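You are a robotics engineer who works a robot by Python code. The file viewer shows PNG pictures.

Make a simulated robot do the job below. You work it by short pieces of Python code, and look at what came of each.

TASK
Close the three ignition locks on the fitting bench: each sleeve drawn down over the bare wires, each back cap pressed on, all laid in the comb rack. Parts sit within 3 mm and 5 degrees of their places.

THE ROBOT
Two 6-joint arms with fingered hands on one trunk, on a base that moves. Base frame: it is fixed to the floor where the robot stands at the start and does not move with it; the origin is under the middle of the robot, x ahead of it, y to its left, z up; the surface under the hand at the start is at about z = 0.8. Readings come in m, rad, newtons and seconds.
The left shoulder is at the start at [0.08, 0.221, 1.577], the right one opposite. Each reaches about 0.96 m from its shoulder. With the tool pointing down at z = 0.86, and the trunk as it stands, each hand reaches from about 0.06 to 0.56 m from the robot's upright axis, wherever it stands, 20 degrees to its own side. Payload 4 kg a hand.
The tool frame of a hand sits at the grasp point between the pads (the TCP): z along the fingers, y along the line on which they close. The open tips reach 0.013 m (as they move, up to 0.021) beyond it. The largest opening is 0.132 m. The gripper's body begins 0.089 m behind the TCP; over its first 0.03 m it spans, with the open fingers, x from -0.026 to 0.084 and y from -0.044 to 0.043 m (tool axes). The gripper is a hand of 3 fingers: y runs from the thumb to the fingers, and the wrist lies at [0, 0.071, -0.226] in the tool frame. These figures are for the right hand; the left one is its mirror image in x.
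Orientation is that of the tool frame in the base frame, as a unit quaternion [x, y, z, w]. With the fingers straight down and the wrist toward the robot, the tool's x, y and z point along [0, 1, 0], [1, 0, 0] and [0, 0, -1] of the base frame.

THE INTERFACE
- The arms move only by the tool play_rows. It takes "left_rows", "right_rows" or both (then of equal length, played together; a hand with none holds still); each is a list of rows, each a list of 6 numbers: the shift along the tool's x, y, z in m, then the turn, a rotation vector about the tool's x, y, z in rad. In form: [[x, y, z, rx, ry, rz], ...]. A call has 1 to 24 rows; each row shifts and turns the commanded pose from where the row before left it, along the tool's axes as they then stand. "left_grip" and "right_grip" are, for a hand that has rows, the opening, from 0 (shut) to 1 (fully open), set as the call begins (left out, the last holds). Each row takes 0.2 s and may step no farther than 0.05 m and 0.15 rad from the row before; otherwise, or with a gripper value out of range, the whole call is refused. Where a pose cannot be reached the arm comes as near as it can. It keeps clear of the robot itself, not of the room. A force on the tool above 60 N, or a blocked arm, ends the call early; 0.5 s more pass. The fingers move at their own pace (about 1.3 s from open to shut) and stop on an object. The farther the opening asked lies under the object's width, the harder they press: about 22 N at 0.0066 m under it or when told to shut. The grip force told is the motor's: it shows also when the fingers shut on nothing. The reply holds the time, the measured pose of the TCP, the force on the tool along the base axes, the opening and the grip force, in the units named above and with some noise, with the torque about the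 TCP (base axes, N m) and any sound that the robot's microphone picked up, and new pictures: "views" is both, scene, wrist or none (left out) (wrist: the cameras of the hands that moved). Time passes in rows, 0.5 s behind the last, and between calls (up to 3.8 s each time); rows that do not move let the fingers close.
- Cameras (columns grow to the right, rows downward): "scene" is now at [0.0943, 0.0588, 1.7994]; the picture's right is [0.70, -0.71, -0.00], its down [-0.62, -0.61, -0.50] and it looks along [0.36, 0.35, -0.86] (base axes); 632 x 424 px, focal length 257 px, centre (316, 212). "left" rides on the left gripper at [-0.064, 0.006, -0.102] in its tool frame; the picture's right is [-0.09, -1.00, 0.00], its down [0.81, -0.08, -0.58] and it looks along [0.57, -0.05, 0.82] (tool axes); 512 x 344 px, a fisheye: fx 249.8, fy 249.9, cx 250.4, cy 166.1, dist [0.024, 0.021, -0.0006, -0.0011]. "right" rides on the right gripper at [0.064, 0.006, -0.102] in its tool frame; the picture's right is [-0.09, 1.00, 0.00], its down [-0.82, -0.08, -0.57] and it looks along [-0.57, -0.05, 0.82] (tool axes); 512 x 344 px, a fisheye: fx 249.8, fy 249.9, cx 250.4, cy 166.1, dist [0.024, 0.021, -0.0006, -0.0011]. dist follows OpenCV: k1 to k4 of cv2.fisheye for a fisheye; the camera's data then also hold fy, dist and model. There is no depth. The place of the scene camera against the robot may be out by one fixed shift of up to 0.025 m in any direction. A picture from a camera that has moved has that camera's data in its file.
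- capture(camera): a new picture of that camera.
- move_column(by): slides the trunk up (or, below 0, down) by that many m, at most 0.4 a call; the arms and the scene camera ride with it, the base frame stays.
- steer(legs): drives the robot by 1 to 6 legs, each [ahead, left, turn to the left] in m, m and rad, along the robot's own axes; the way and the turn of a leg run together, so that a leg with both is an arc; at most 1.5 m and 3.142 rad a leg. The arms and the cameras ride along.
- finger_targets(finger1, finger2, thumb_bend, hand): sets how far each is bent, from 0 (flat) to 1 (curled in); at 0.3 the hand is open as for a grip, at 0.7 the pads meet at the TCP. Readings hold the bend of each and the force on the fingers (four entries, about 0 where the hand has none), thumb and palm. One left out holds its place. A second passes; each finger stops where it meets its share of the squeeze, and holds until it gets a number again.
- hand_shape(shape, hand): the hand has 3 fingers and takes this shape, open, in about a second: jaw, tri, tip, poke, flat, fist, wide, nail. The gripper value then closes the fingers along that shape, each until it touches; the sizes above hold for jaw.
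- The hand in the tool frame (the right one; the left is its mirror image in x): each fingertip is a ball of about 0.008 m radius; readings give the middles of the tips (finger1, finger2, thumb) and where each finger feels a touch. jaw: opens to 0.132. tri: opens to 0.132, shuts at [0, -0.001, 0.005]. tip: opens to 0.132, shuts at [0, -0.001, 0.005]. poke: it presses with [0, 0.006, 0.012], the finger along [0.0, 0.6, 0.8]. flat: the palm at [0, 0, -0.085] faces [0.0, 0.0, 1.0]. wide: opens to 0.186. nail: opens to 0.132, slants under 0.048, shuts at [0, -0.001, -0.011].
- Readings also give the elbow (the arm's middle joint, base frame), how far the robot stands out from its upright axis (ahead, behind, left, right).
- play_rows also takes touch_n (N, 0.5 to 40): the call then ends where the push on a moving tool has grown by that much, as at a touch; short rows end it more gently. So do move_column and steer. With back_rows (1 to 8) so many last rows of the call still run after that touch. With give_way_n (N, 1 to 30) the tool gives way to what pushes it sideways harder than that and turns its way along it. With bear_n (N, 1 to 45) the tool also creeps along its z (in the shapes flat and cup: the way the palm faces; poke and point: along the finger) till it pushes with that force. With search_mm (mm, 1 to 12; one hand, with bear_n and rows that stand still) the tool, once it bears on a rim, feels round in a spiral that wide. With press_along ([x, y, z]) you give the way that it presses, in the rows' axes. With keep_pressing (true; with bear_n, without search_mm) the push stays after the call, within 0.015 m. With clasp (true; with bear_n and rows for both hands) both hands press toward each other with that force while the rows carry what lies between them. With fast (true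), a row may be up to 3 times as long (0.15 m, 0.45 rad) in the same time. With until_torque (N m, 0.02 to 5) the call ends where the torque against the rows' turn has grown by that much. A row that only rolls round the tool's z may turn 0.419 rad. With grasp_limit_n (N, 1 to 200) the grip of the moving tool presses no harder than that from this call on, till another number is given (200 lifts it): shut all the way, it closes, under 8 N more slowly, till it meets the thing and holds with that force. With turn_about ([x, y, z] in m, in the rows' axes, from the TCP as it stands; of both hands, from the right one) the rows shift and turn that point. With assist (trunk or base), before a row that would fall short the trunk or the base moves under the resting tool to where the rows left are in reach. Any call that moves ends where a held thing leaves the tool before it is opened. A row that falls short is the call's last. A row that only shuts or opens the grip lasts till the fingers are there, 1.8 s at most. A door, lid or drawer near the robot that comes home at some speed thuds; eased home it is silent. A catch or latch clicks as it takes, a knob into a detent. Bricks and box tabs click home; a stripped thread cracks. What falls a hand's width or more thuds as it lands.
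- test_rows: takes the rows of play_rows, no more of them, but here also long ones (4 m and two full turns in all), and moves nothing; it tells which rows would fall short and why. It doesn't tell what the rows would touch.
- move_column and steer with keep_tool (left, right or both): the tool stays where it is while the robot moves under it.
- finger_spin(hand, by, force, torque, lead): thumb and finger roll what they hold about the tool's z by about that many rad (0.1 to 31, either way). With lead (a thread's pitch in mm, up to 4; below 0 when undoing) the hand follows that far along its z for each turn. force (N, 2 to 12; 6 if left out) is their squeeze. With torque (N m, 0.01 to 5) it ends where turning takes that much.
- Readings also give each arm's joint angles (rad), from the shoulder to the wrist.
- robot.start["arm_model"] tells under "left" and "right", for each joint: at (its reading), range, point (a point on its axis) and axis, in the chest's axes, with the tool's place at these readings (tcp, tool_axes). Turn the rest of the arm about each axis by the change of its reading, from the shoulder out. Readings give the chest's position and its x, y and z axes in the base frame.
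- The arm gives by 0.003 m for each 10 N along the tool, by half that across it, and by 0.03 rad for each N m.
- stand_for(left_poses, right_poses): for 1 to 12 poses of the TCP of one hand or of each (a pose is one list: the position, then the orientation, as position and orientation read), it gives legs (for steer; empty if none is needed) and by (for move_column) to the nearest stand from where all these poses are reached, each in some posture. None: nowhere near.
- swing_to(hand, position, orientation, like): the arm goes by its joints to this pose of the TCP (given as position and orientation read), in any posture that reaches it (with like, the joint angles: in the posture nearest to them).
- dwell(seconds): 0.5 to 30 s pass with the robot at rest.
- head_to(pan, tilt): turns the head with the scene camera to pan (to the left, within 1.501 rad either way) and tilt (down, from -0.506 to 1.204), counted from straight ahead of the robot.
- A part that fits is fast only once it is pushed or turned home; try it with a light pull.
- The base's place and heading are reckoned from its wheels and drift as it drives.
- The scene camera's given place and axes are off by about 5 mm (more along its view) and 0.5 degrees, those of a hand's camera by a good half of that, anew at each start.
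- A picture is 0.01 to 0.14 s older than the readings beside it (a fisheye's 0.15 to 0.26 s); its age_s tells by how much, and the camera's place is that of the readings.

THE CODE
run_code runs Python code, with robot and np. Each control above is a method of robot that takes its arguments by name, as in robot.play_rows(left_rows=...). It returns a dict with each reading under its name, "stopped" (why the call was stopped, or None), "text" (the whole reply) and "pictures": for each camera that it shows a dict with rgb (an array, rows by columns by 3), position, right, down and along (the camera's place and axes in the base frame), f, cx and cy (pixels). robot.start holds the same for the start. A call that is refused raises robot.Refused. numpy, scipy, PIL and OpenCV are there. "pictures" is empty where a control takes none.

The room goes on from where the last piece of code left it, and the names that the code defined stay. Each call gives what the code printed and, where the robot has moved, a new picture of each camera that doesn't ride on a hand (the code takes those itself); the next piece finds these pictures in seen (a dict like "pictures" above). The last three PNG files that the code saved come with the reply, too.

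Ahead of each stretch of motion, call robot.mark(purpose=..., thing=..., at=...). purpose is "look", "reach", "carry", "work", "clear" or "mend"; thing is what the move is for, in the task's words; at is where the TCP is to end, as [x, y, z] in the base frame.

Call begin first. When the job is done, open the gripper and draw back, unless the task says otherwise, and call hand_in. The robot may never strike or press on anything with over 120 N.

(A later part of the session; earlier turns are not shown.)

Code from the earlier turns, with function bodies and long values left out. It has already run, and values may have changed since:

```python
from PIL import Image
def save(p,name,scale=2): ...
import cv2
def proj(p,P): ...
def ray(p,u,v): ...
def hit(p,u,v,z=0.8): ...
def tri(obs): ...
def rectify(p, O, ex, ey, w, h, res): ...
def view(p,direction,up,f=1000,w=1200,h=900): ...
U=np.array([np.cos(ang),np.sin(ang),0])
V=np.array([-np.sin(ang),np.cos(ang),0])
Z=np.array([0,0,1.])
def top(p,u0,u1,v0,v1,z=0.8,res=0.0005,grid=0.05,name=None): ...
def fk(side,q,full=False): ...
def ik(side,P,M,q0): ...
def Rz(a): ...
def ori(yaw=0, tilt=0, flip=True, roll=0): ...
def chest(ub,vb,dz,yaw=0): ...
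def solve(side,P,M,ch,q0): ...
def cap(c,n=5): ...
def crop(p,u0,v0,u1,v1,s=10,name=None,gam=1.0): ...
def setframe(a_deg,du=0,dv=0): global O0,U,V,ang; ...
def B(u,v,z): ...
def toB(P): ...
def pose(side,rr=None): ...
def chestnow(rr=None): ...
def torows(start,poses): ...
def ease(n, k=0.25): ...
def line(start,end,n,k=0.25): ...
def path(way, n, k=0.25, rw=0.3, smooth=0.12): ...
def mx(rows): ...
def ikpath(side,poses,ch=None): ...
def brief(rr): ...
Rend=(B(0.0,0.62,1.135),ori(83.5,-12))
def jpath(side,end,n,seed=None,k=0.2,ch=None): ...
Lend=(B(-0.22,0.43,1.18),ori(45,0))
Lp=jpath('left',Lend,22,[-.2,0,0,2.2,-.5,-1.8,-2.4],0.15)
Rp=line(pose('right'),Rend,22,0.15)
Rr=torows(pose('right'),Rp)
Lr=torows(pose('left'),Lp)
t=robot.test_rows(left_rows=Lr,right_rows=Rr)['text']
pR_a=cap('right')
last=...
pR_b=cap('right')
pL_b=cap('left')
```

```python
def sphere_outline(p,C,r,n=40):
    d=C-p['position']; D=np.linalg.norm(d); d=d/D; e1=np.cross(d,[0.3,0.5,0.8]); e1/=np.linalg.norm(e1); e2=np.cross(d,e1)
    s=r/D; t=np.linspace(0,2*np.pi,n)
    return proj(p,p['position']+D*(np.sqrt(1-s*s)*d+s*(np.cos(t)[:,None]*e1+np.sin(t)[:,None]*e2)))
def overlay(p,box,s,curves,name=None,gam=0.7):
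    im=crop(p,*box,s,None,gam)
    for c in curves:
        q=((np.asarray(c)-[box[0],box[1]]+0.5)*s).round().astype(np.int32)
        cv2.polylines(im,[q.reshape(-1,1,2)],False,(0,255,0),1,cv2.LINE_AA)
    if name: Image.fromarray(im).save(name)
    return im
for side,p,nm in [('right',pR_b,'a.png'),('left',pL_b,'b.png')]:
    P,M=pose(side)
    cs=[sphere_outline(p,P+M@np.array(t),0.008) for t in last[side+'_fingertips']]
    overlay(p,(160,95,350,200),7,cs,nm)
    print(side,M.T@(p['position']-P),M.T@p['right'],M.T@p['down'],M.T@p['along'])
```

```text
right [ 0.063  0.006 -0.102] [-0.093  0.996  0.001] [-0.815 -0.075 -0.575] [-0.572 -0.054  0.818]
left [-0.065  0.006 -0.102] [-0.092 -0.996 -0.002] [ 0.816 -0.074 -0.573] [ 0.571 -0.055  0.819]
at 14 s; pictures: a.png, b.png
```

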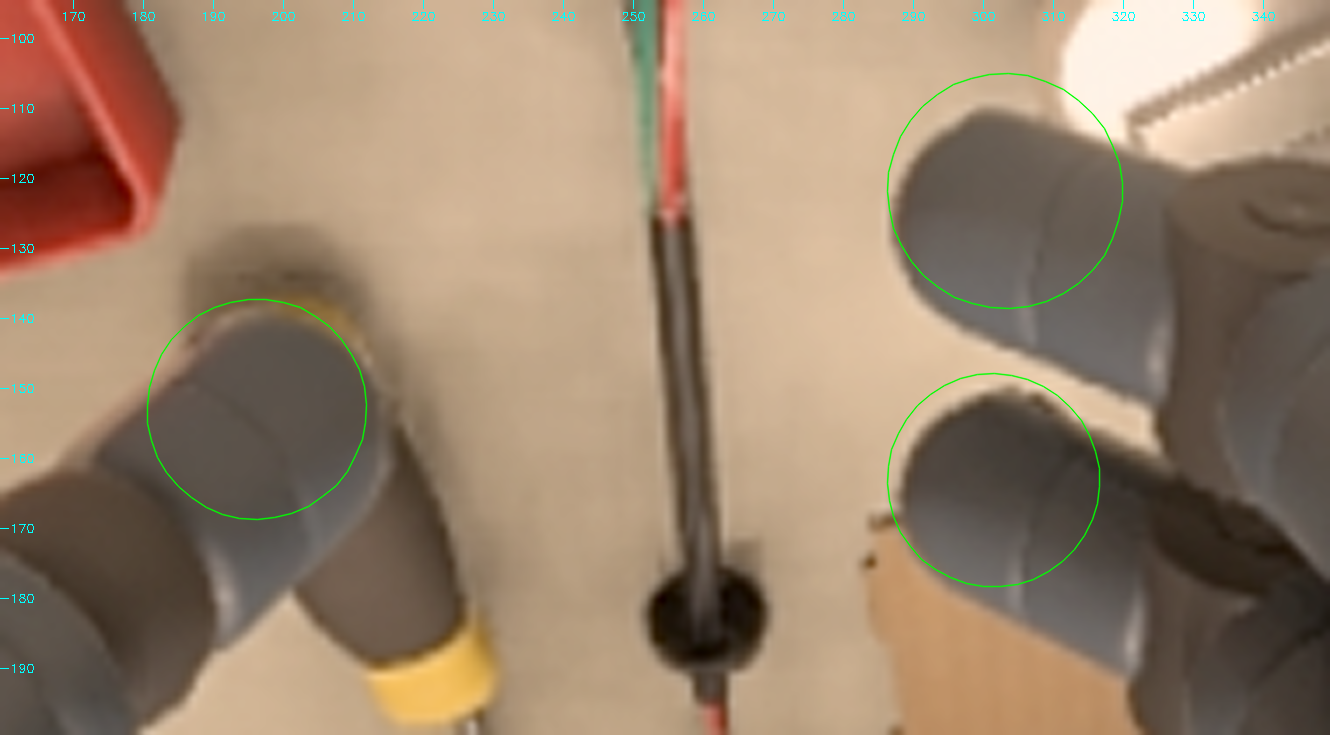

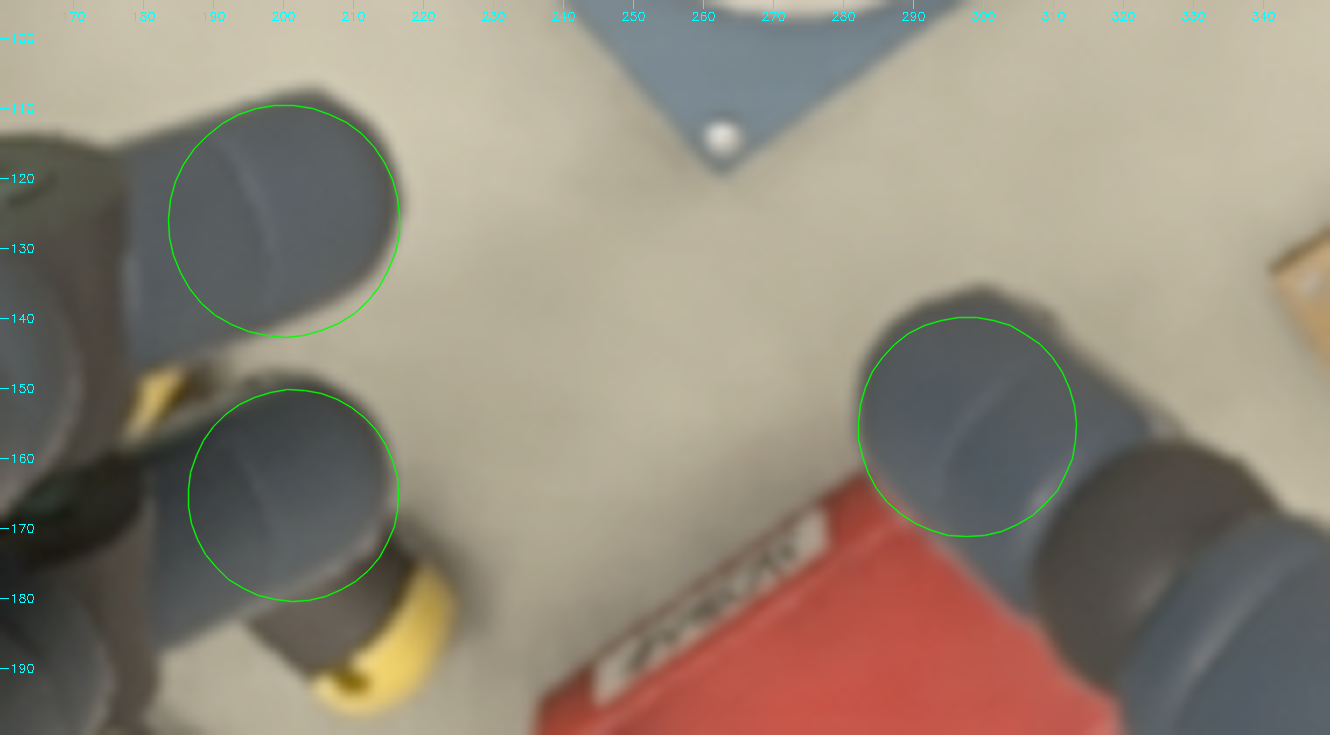

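```python
CORR={'right':(-0.0011,-0.0017,0),'left':(0.0,0.0014,0),'scene':(0,0,0)}
def fix(p,c):
    p=dict(p); a,b,d=CORR[c]; p['position']=p['position']+a*p['right']+b*p['down']+d*p['along']; return p
_cap=cap
def cap(c,n=5): return fix(_cap(c,n),c)
def mv(L=None,R=None,**kw):
    global last
    a={}
    if L is not None: a['left_rows']=torows(pose('left'),L)
    if R is not None: a['right_rows']=torows(pose('right'),R)
    last=robot.play_rows(**a,**kw); brief(last); return last
def axis(yaw): return Rz(np.radians(yaw))@U
G3=B(-0.3084,0.7375,0.8165)+0.001*axis(83); M3=ori(83,-12)
robot.mark(purpose="reach",thing="third ignition lock",at=list(G3))
mv(R=line(pose('right'),(G3+0.028*Z,M3),6))
p=cap('right'); pR_c=p
top(p,-0.39,-0.2,0.62,0.81,z=0.811,res=0.00018,grid=0.02,name='a.png'); save(p,'b.png')
```

```text
stopped: None clock 15.7
left B [-0.532, 0.5418, 0.9825] F [ 0.2 -0.6 -0.3] T [ 0.02 -0.01  0.  ] gap 0.0325 grip 0.1 ff [0.0, 0.0, 0.0, 0.1, 0.0, 0.0] 
   q [-0.169, -0.037, 0.0, 2.358, -0.574, -1.82, -2.478] tips [[-0.0115, 0.0249, 0.0055], [0.0114, 0.0245, 0.0053], [-0.0001, -0.0247, 0.004]]
right B [-0.3092, 0.7378, 0.8439] F [ 0.2 -0.4 -1.3] T [-0.01  0.01 -0.02] gap 0.0358 grip 0.0 ff [0.0, 0.1, 0.1, 0.0, 0.1, 0.0] 
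   q [-0.243, 0.656, 0.0, 0.911, 0.723, -1.492, 1.97] tips [[0.012, 0.0259, 0.0047], [-0.0119, 0.0255, 0.0048], [-0.0001, -0.028, 0.004]]
right joints allow a turn about the tool's z of : [0.873, -0.524]
at 16 s; pictures: scene, a.png, b.png
```

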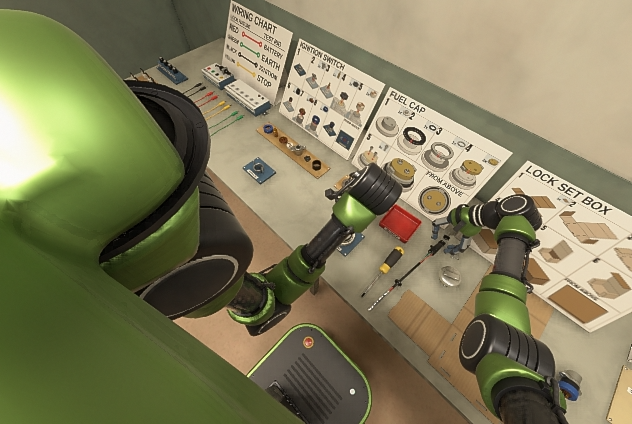

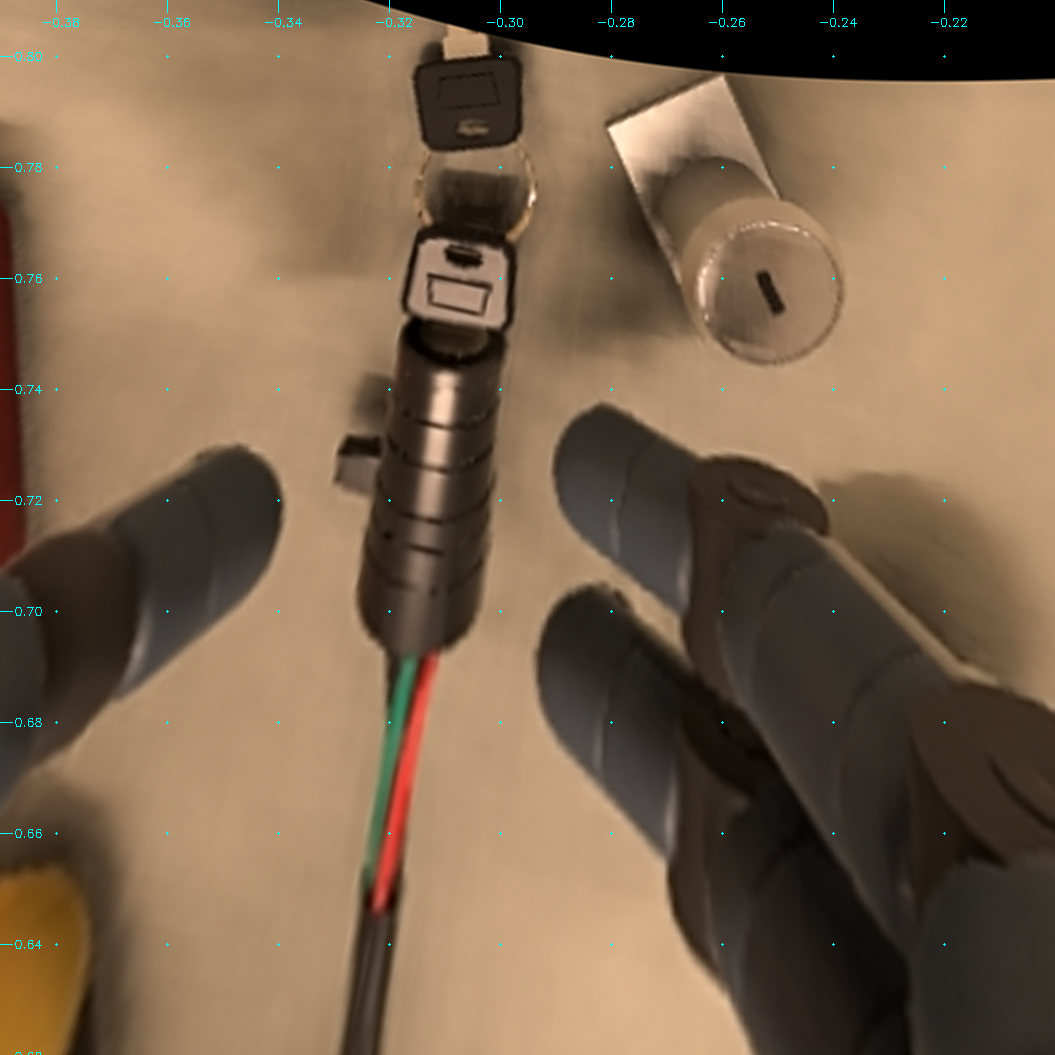

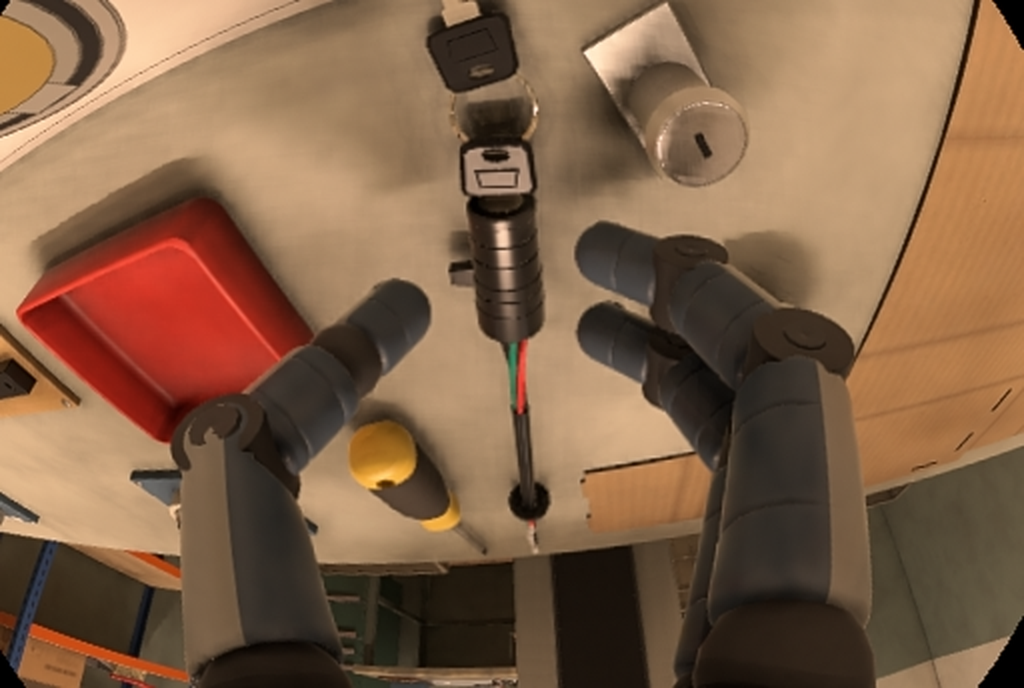

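```python
G3=B(-0.3093,0.7362,0.8165)+0.001*axis(83); M3=ori(81.5,-12)
mv(R=line(pose('right'),(G3,M3),6),touch_n=3)
if last['stopped'] is None:
    last=robot.play_rows(right_rows=[[0]*6],right_grip=0.0); brief(last)
p=cap('right'); save(p,'b.png')
top(p,-0.39,-0.2,0.62,0.81,z=0.811,res=0.00018,grid=0.02,name='a.png')
```

```text
stopped: None clock 17.3
left B [-0.532, 0.5418, 0.9824] F [-0.3  0.3 -0.1] T [-0.01  0.01  0.01] gap 0.0325 grip 0.1 ff [0.1, 0.1, 0.0, 0.1, 0.0, 0.0] 
   q [-0.169, -0.037, 0.0, 2.358, -0.574, -1.82, -2.478] tips [[-0.0115, 0.0249, 0.0055], [0.0114, 0.0245, 0.0053], [-0.0001, -0.0247, 0.004]]
right B [-0.3102, 0.7377, 0.8175] F [ 0.9 -0.7  1.7] T [ 0.03 -0.05 -0.02] gap 0.0358 grip 0.0 ff [1.6, 0.0, 0.1, 0.1, 0.0, 0.0] 
   q [-0.243, 0.661, 0.0, 0.822, 0.731, -1.408, 1.936] tips [[0.012, 0.0259, 0.0047], [-0.0119, 0.0255, 0.0048], [-0.0001, -0.028, 0.004]]
right_touch : [[0.0167, 0.0263, 0.0149], None, None]
right joints allow a turn about the tool's z of : [0.873, -0.349]
stopped: None clock 18.7
left B [-0.5321, 0.5417, 0.9824] F [ 0.2 -0.6  0.7] T [0.05 0.   0.  ] gap 0.0325 grip 0.1 ff [0.0, 0.0, 0.1, 0.0, 0.1, 0.0] 
   q [-0.169, -0.037, 0.0, 2.356, -0.574, -1.82, -2.478] tips [[-0.0115, 0.0249, 0.0055], [0.0114, 0.0245, 0.0053], [-0.0001, -0.0247, 0.004]]
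right B [-0.3106, 0.7381, 0.8174] F [ 0.  -0.4  2. ] T [-0.03 -0.03  0.06] gap 0.0158 grip 22.4 ff [9.7, 10.0, 0.0, 0.0, 18.4, 0.0] 
   q [-0.241, 0.66, 0.0, 0.824, 0.73, -1.408, 1.936] tips [[0.0121, 0.0149, 0.0044], [-0.0119, 0.0158, 0.0061], [-0.0001, -0.0154, 0.0034]]
left_mean force : [0.04, -0.01, 0.05]
right_mean force : [0.72, -0.48, 2.52]
right_touch : [[0.0139, 0.011, 0.0067], [-0.0123, 0.012, 0.0072], [-0.0002, -0.0087, 0.0043]]
right joints allow a turn about the tool's z of : [0.873, -0.349]
at 19 s; pictures: scene, b.png, a.png
```

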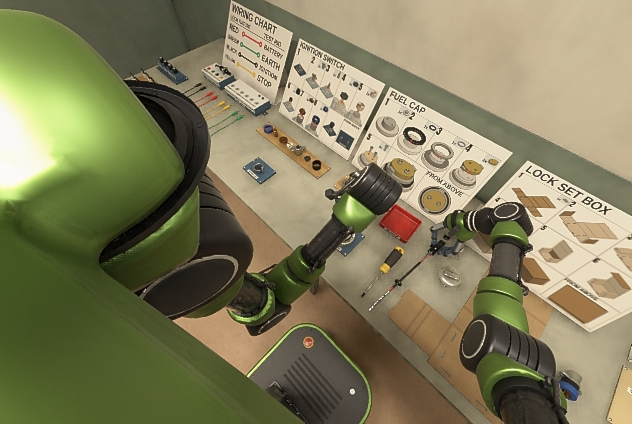

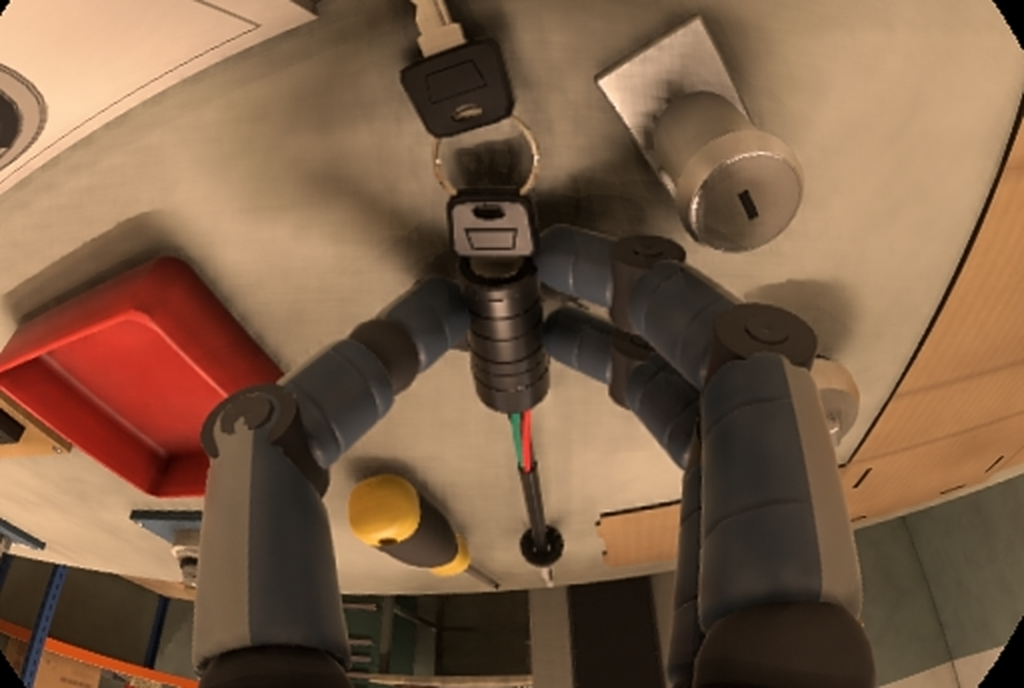

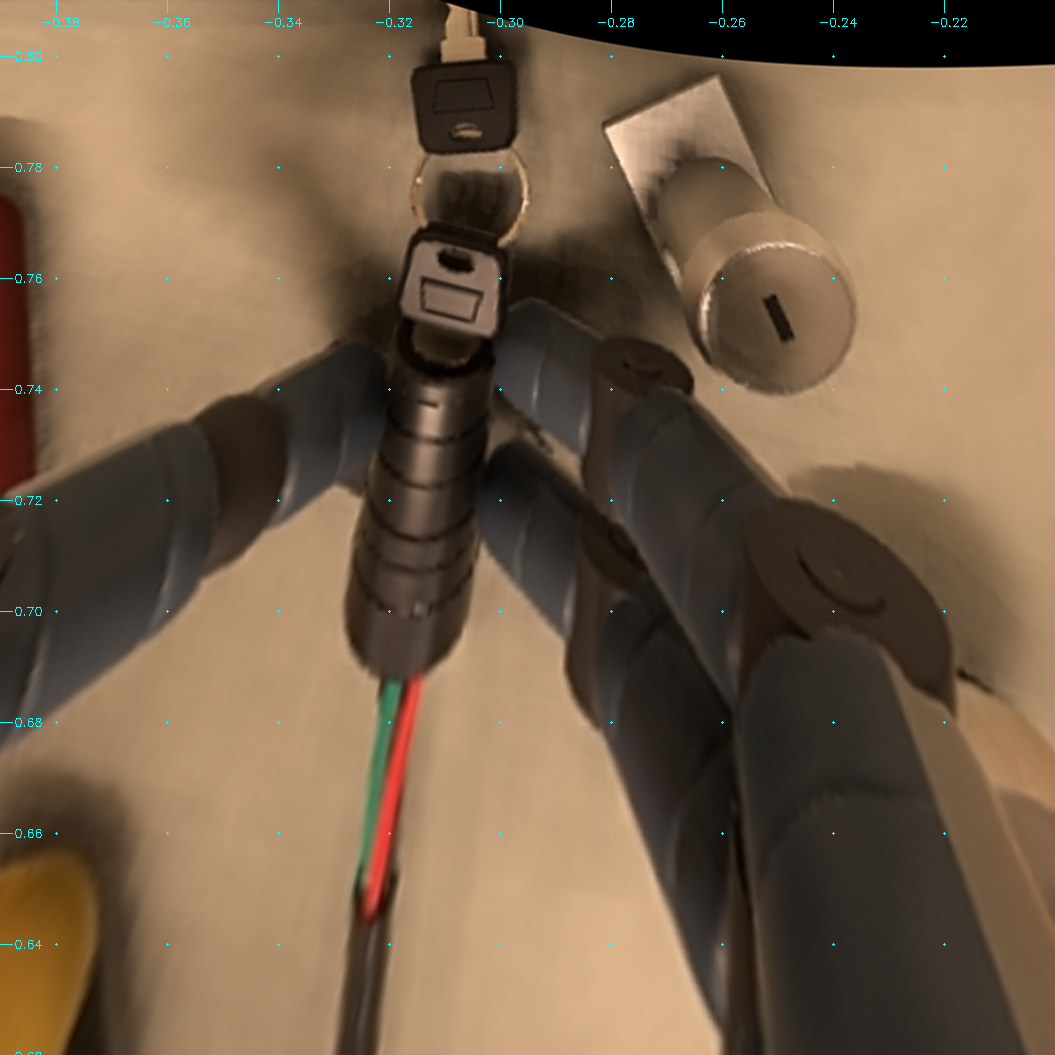

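```python
P,M=pose('right')
robot.mark(purpose="carry",thing="third ignition lock",at=list(P+0.125*Z-0.02*V))
mv(R=path([(P,M),(P+0.07*Z,M),(P+0.125*Z-0.02*V,M)],9))
pR=cap('right'); pL=cap('left'); save(pR,'a.png'); save(pL,'b.png')
```

```text
stopped: None clock 21.1
left B [-0.5321, 0.5418, 0.9824] F [-0.3 -0.5 -0.2] T [-0.02  0.01 -0.01] gap 0.0325 grip 0.0 ff [0.1, 0.1, 0.0, 0.0, 0.0, 0.0] 
   q [-0.169, -0.037, 0.0, 2.358, -0.574, -1.82, -2.478] tips [[-0.0115, 0.0249, 0.0055], [0.0114, 0.0245, 0.0053], [-0.0001, -0.0247, 0.004]]
right B [-0.3101, 0.7176, 0.9424] F [ 0.2 -0.2 -0.5] T [ 0.01 -0.02  0.03] gap 0.016 grip 22.0 ff [10.5, 10.0, 0.0, 0.0, 20.7, 0.0] 
   q [-0.253, 0.595, 0.0, 1.302, 0.721, -1.714, 2.217] tips [[0.0121, 0.0149, 0.0044], [-0.0119, 0.0158, 0.0061], [-0.0001, -0.0154, 0.0034]]
right_touch : [[0.0128, 0.0118, 0.0037], [-0.0114, 0.0114, 0.0073], [-0.0003, -0.0091, 0.0038]]
right joints allow a turn about the tool's z of : [0.873, -0.524]
at 21 s; pictures: scene, a.png, b.png
```

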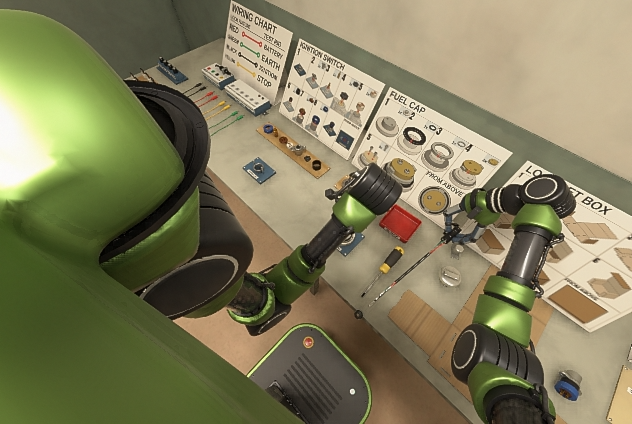

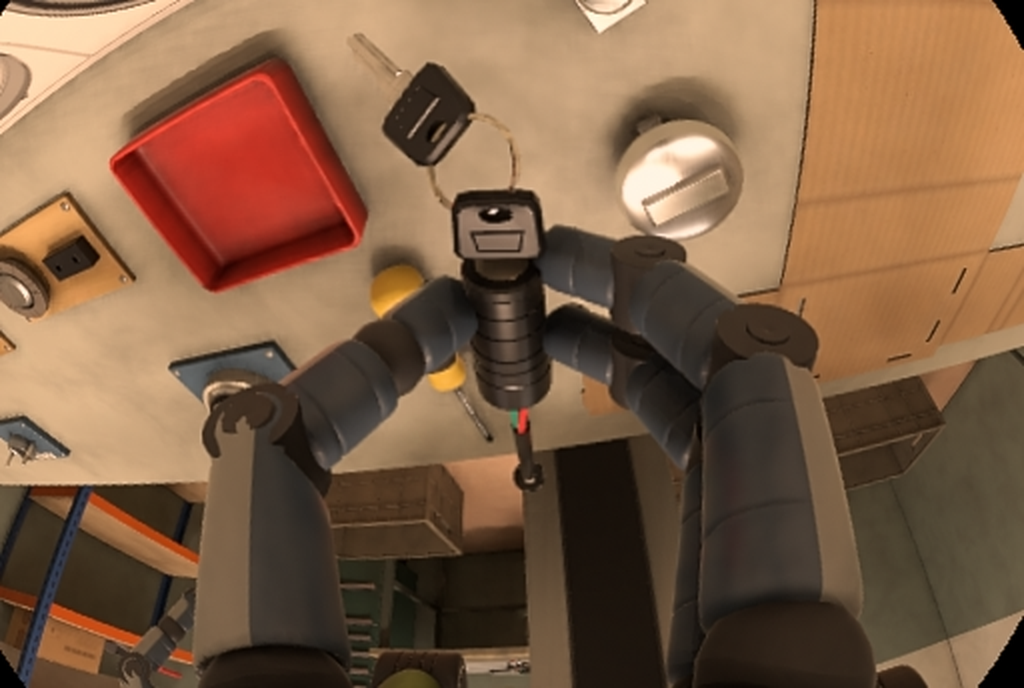

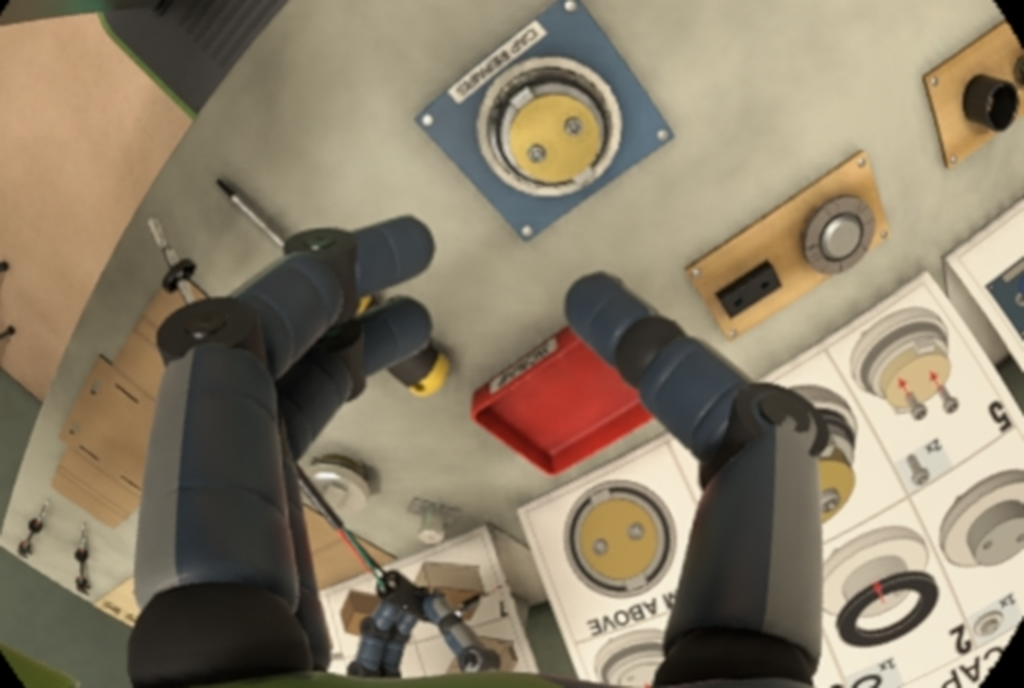

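```python
pS=cap('scene'); pR2=cap('right'); pL2=cap('left')
crop(pS,330,210,490,340,9,'a.png')
a=crop(pL2,50,90,220,320,5,None,0.8); b=crop(pL,50,90,220,320,5,None,0.8); Image.fromarray(np.hstack([b,a])).save('b.png')
a=crop(pR2,220,170,300,270,9,None,0.6); b=crop(pR,220,170,300,270,9,None,0.6); Image.fromarray(np.hstack([b,a])).save('c.png')
print(last['text'])
```

```text
clock: 21.1
left_position: [-0.0666, 0.7565, 0.9824]
left_orientation: [0.999, 0.045, -0.001, -0.001]
left_wrist_force: [-0.5, -0.2, -0.2]
left_torque: [-0.01, 0.02, -0.01]
left_finger_gap: 0.0325
left_grip_force: 0.0
left_shape: jaw
left_bend: [0.6, 0.6, 0.6]
left_finger forces: [0.1, 0.1, 0.0, 0.0, 0.0, 0.0]
left_fingertips: [[-0.0115, 0.0249, 0.0055], [0.0114, 0.0245, 0.0053], [-0.0001, -0.0247, 0.004]]
left_joint angles: [-0.169, -0.037, 0.0, 2.358, -0.574, -1.82, -2.478]
left_elbow: [-0.2713, 0.5038, 1.0017]
right_position: [0.2165, 0.7512, 0.9424]
right_orientation: [0.929, 0.356, -0.096, 0.037]
right_wrist_force: [0.0, -0.3, -0.5]
right_torque: [0.0, -0.02, 0.03]
right_finger_gap: 0.016
right_grip_force: 22.0
right_shape: jaw
right_bend: [0.66, 0.65, 0.65]
right_finger forces: [10.5, 10.0, 0.0, 0.0, 20.7, 0.0]
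right_fingertips: [[0.0121, 0.0149, 0.0044], [-0.0119, 0.0158, 0.0061], [-0.0001, -0.0154, 0.0034]]
right_touch: [[0.0128, 0.0118, 0.0037], [-0.0114, 0.0114, 0.0073], [-0.0003, -0.0091, 0.0038]]
right_joint angles: [-0.253, 0.595, 0.0, 1.302, 0.721, -1.714, 2.217]
right_elbow: [0.1514, 0.4219, 1.0903]
right joints allow a turn about the tool's z of: [0.873, -0.524]
trunk travel left (down, up): [-0.63, 0.21]
robot x, y, heading: [-0.17, 0.2887, 0.876]
stands out: [0.718, 0.29, 0.304, 0.308]
chest position: [-0.1696, 0.2869, 1.3795]
chest axes: [[0.6407, 0.7678, -0.0025], [-0.7678, 0.6407, -0.0004], [0.0013, 0.0022, 1.0]]
head pan, tilt: [0.78, 1.04]
at 21 s; pictures: a.png, b.png, c.png
```

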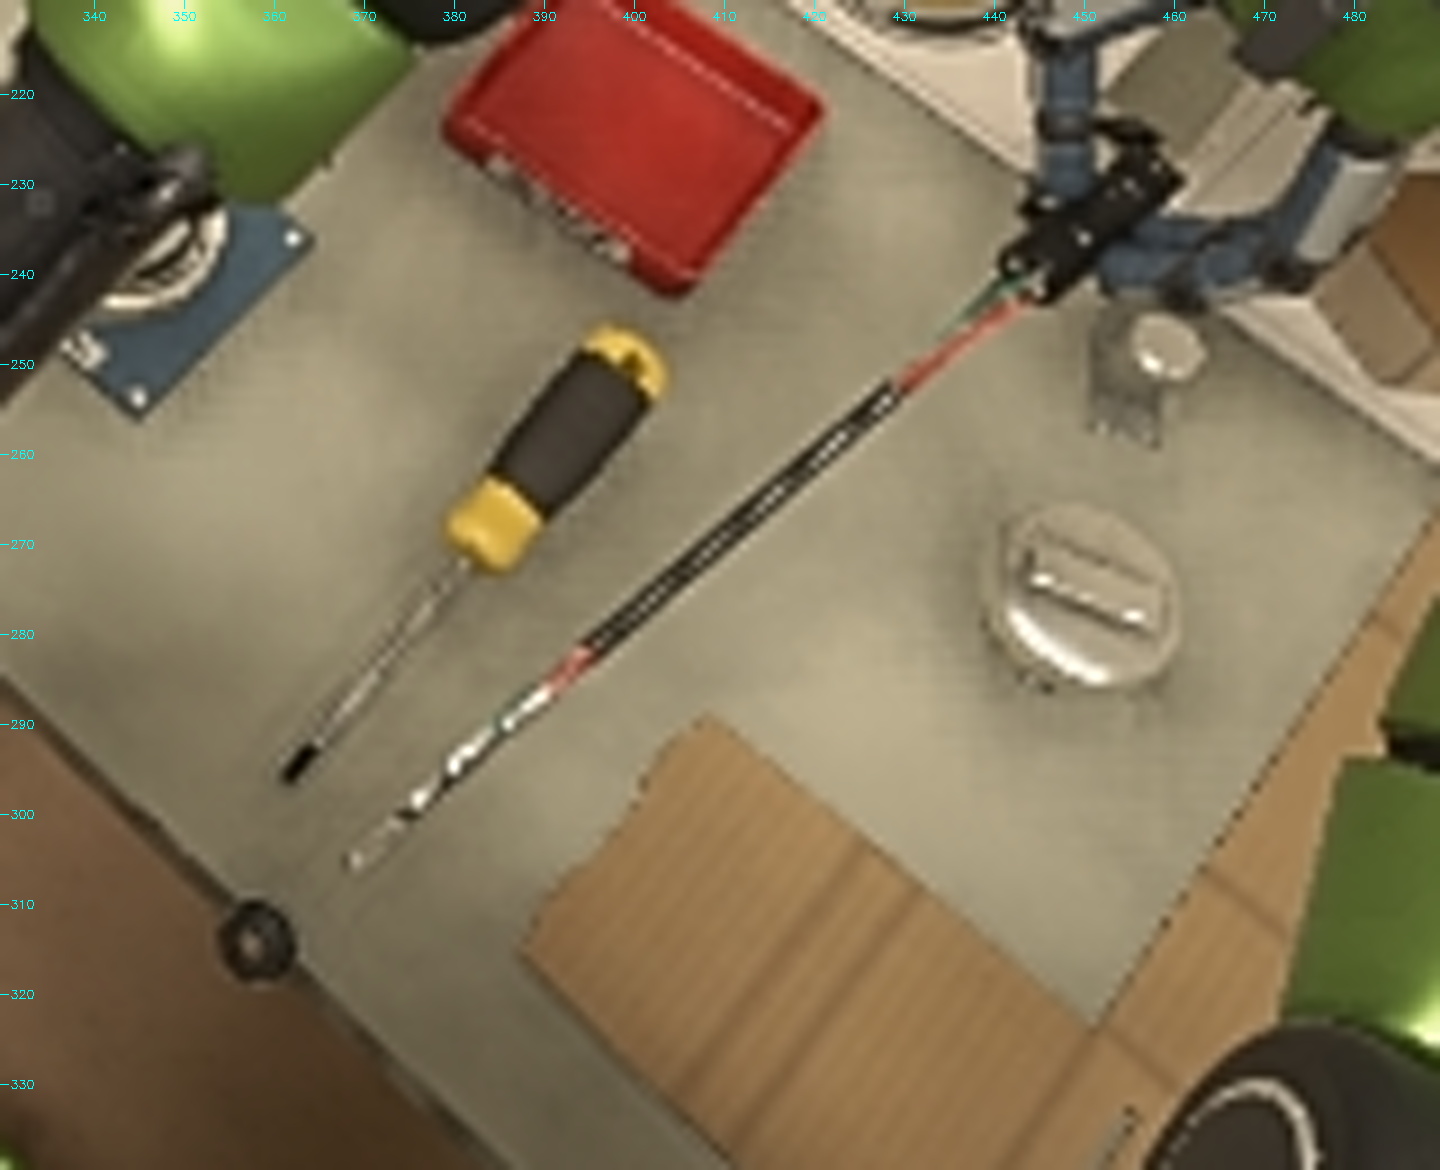

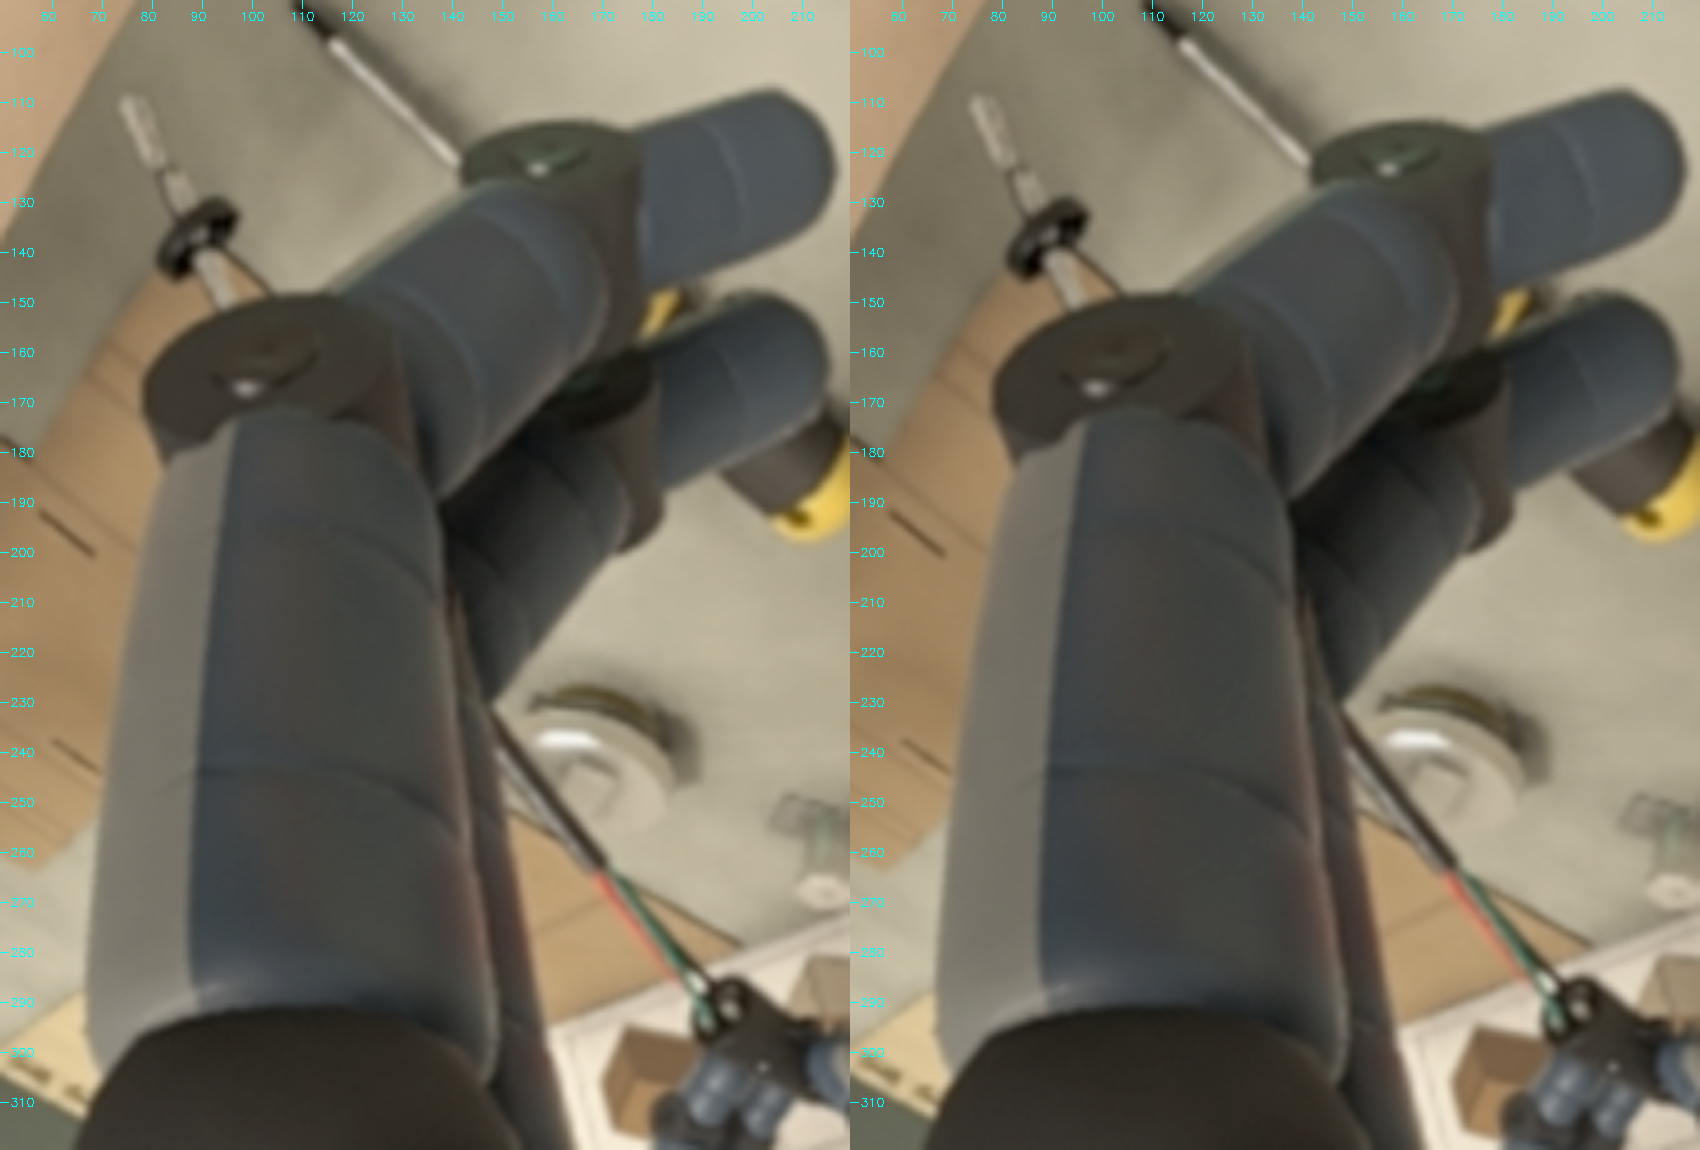

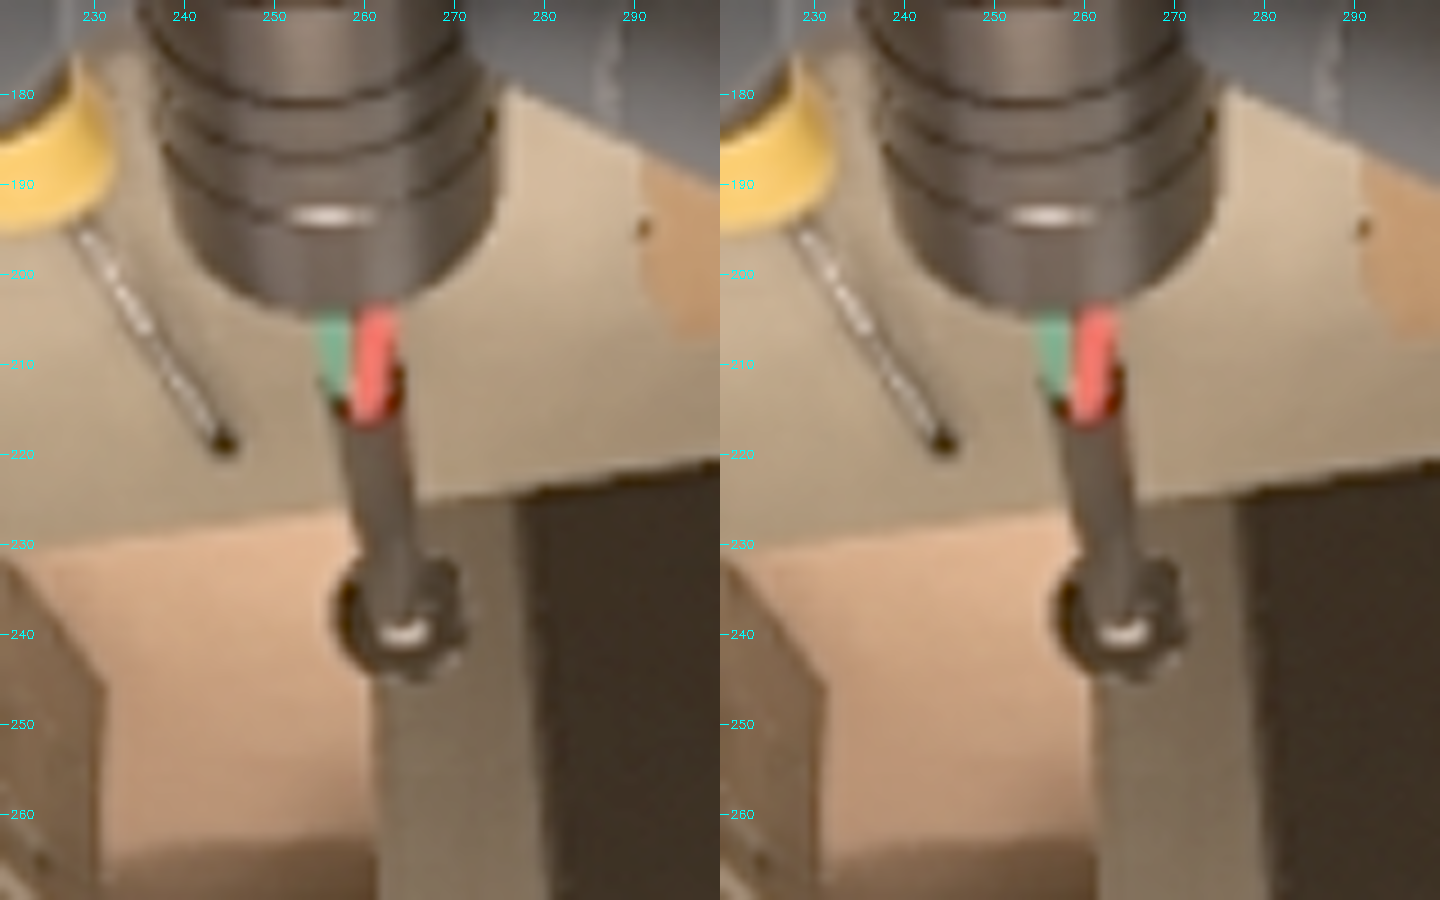

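```python
robot.mark(purpose="mend",thing="back cap of the third lock",at=list(pose('right')[0]))
last=robot.dwell(seconds=0.5); print(last['text'][-600:]); print([k for k in last if k not in robot.start])
pS1=cap('scene',3); pR1=cap('right',3); pL1=cap('left',3)
save(pS1,'a.png'); save(pL1,'b.png'); save(pR1,'c.png')
```

```text
right_fingertips: [[0.0121, 0.0149, 0.0044], [-0.0119, 0.0158, 0.0061], [-0.0001, -0.0154, 0.0034]]
right_touch: [[0.0135, 0.0106, 0.0041], [-0.012, 0.0112, 0.0069], [0.0002, -0.0091, 0.0044]]
right_joint angles: [-0.253, 0.595, 0.0, 1.3, 0.721, -1.714, 2.217]
right_elbow: [0.1514, 0.4219, 1.0903]
trunk travel left (down, up): [-0.63, 0.21]
robot x, y, heading: [-0.17, 0.2887, 0.876]
stands out: [0.718, 0.29, 0.304, 0.308]
chest position: [-0.1696, 0.2869, 1.3795]
chest axes: [[0.6407, 0.7678, -0.0025], [-0.7678, 0.6407, -0.0004], [0.0013, 0.0022, 1.0]]
head pan, tilt: [0.78, 1.04]
heard: thud
['left_mean force', 'right_mean force', 'right_touch', 'heard']
at 22 s; pictures: scene, a.png, b.png, c.png
```

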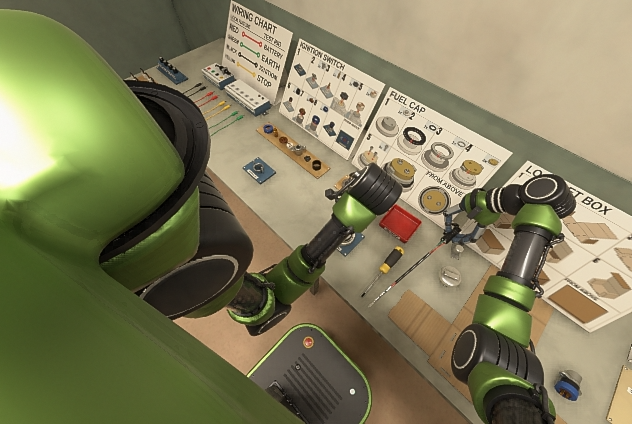

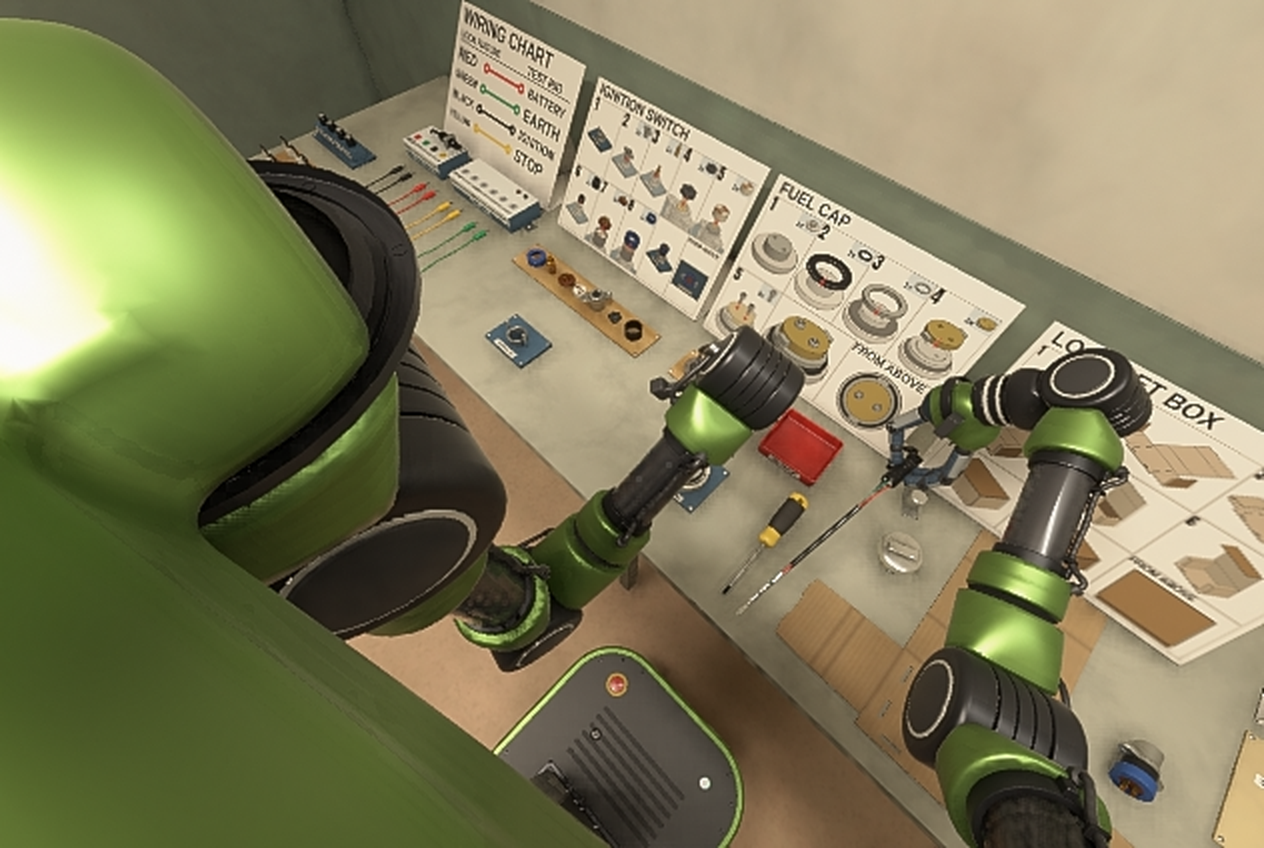

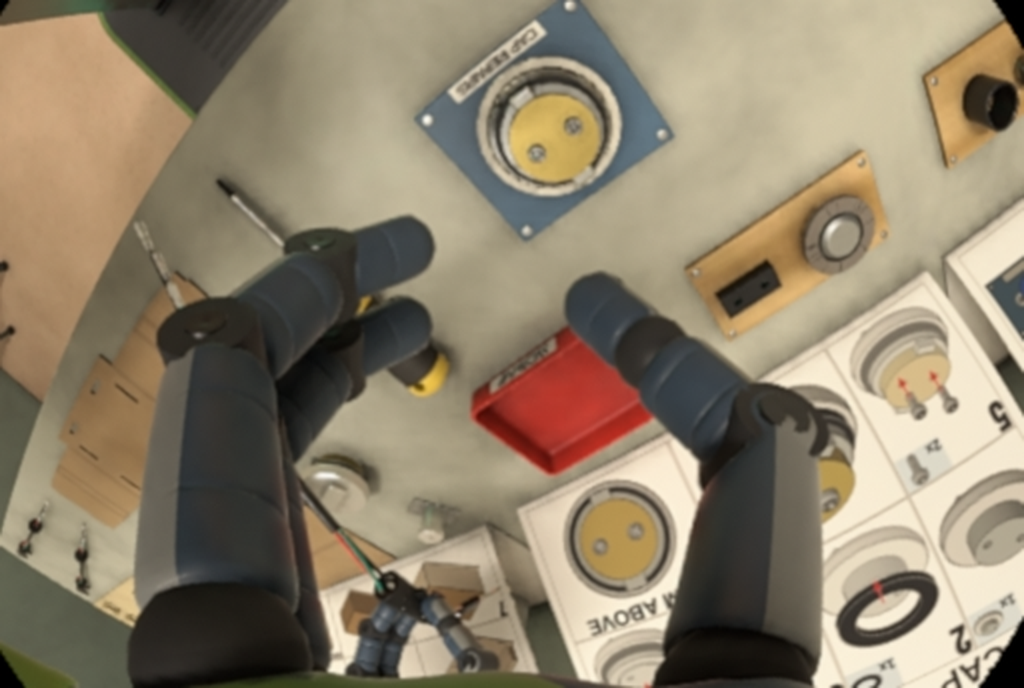

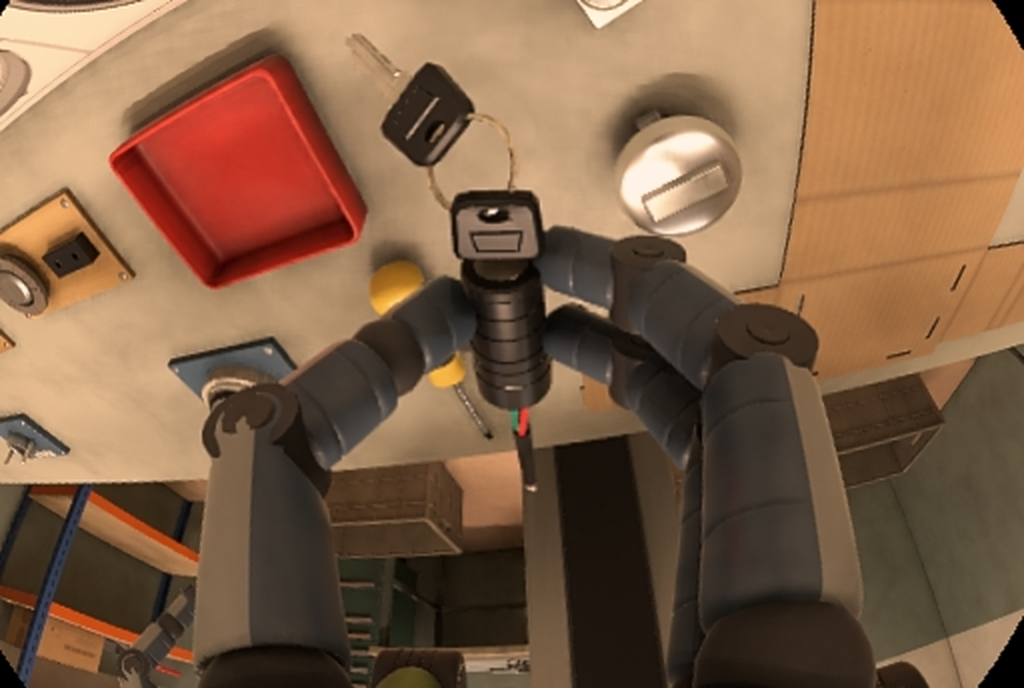

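```python
last=robot.dwell(seconds=1.0); print(last.get('heard'))
pS2=cap('scene',10)
a=crop(pS1,255,320,375,424,7,None,0.6); b=crop(pS2,255,320,375,424,7,None,0.6); Image.fromarray(np.hstack([a,b])).save('a.png')
print(toB(pS2['position']))
pL2=cap('left'); pR2=cap('right')
# lead line: tail and sleeve front end from scene+left+right
for n,o in dict(tail=[(pL2,69.5,112),(pS2,368.5,306)],sleeve=[(pL2,168.5,263.5),(pS2,429.5,252.5)]).items():
    X,e=tri(o); print(n,toB(X),e)
```

```text
None
[-0.371  0.203  1.602]
tail [-0.355  0.413  0.842] [array([-2.3, -8.7]), array([ 3.7, -1.1])]
sleeve [-0.33   0.622  0.92 ] [array([-3.2, -3.9]), array([ 1.2, -1.9])]
at 23 s; pictures: scene, a.png
```

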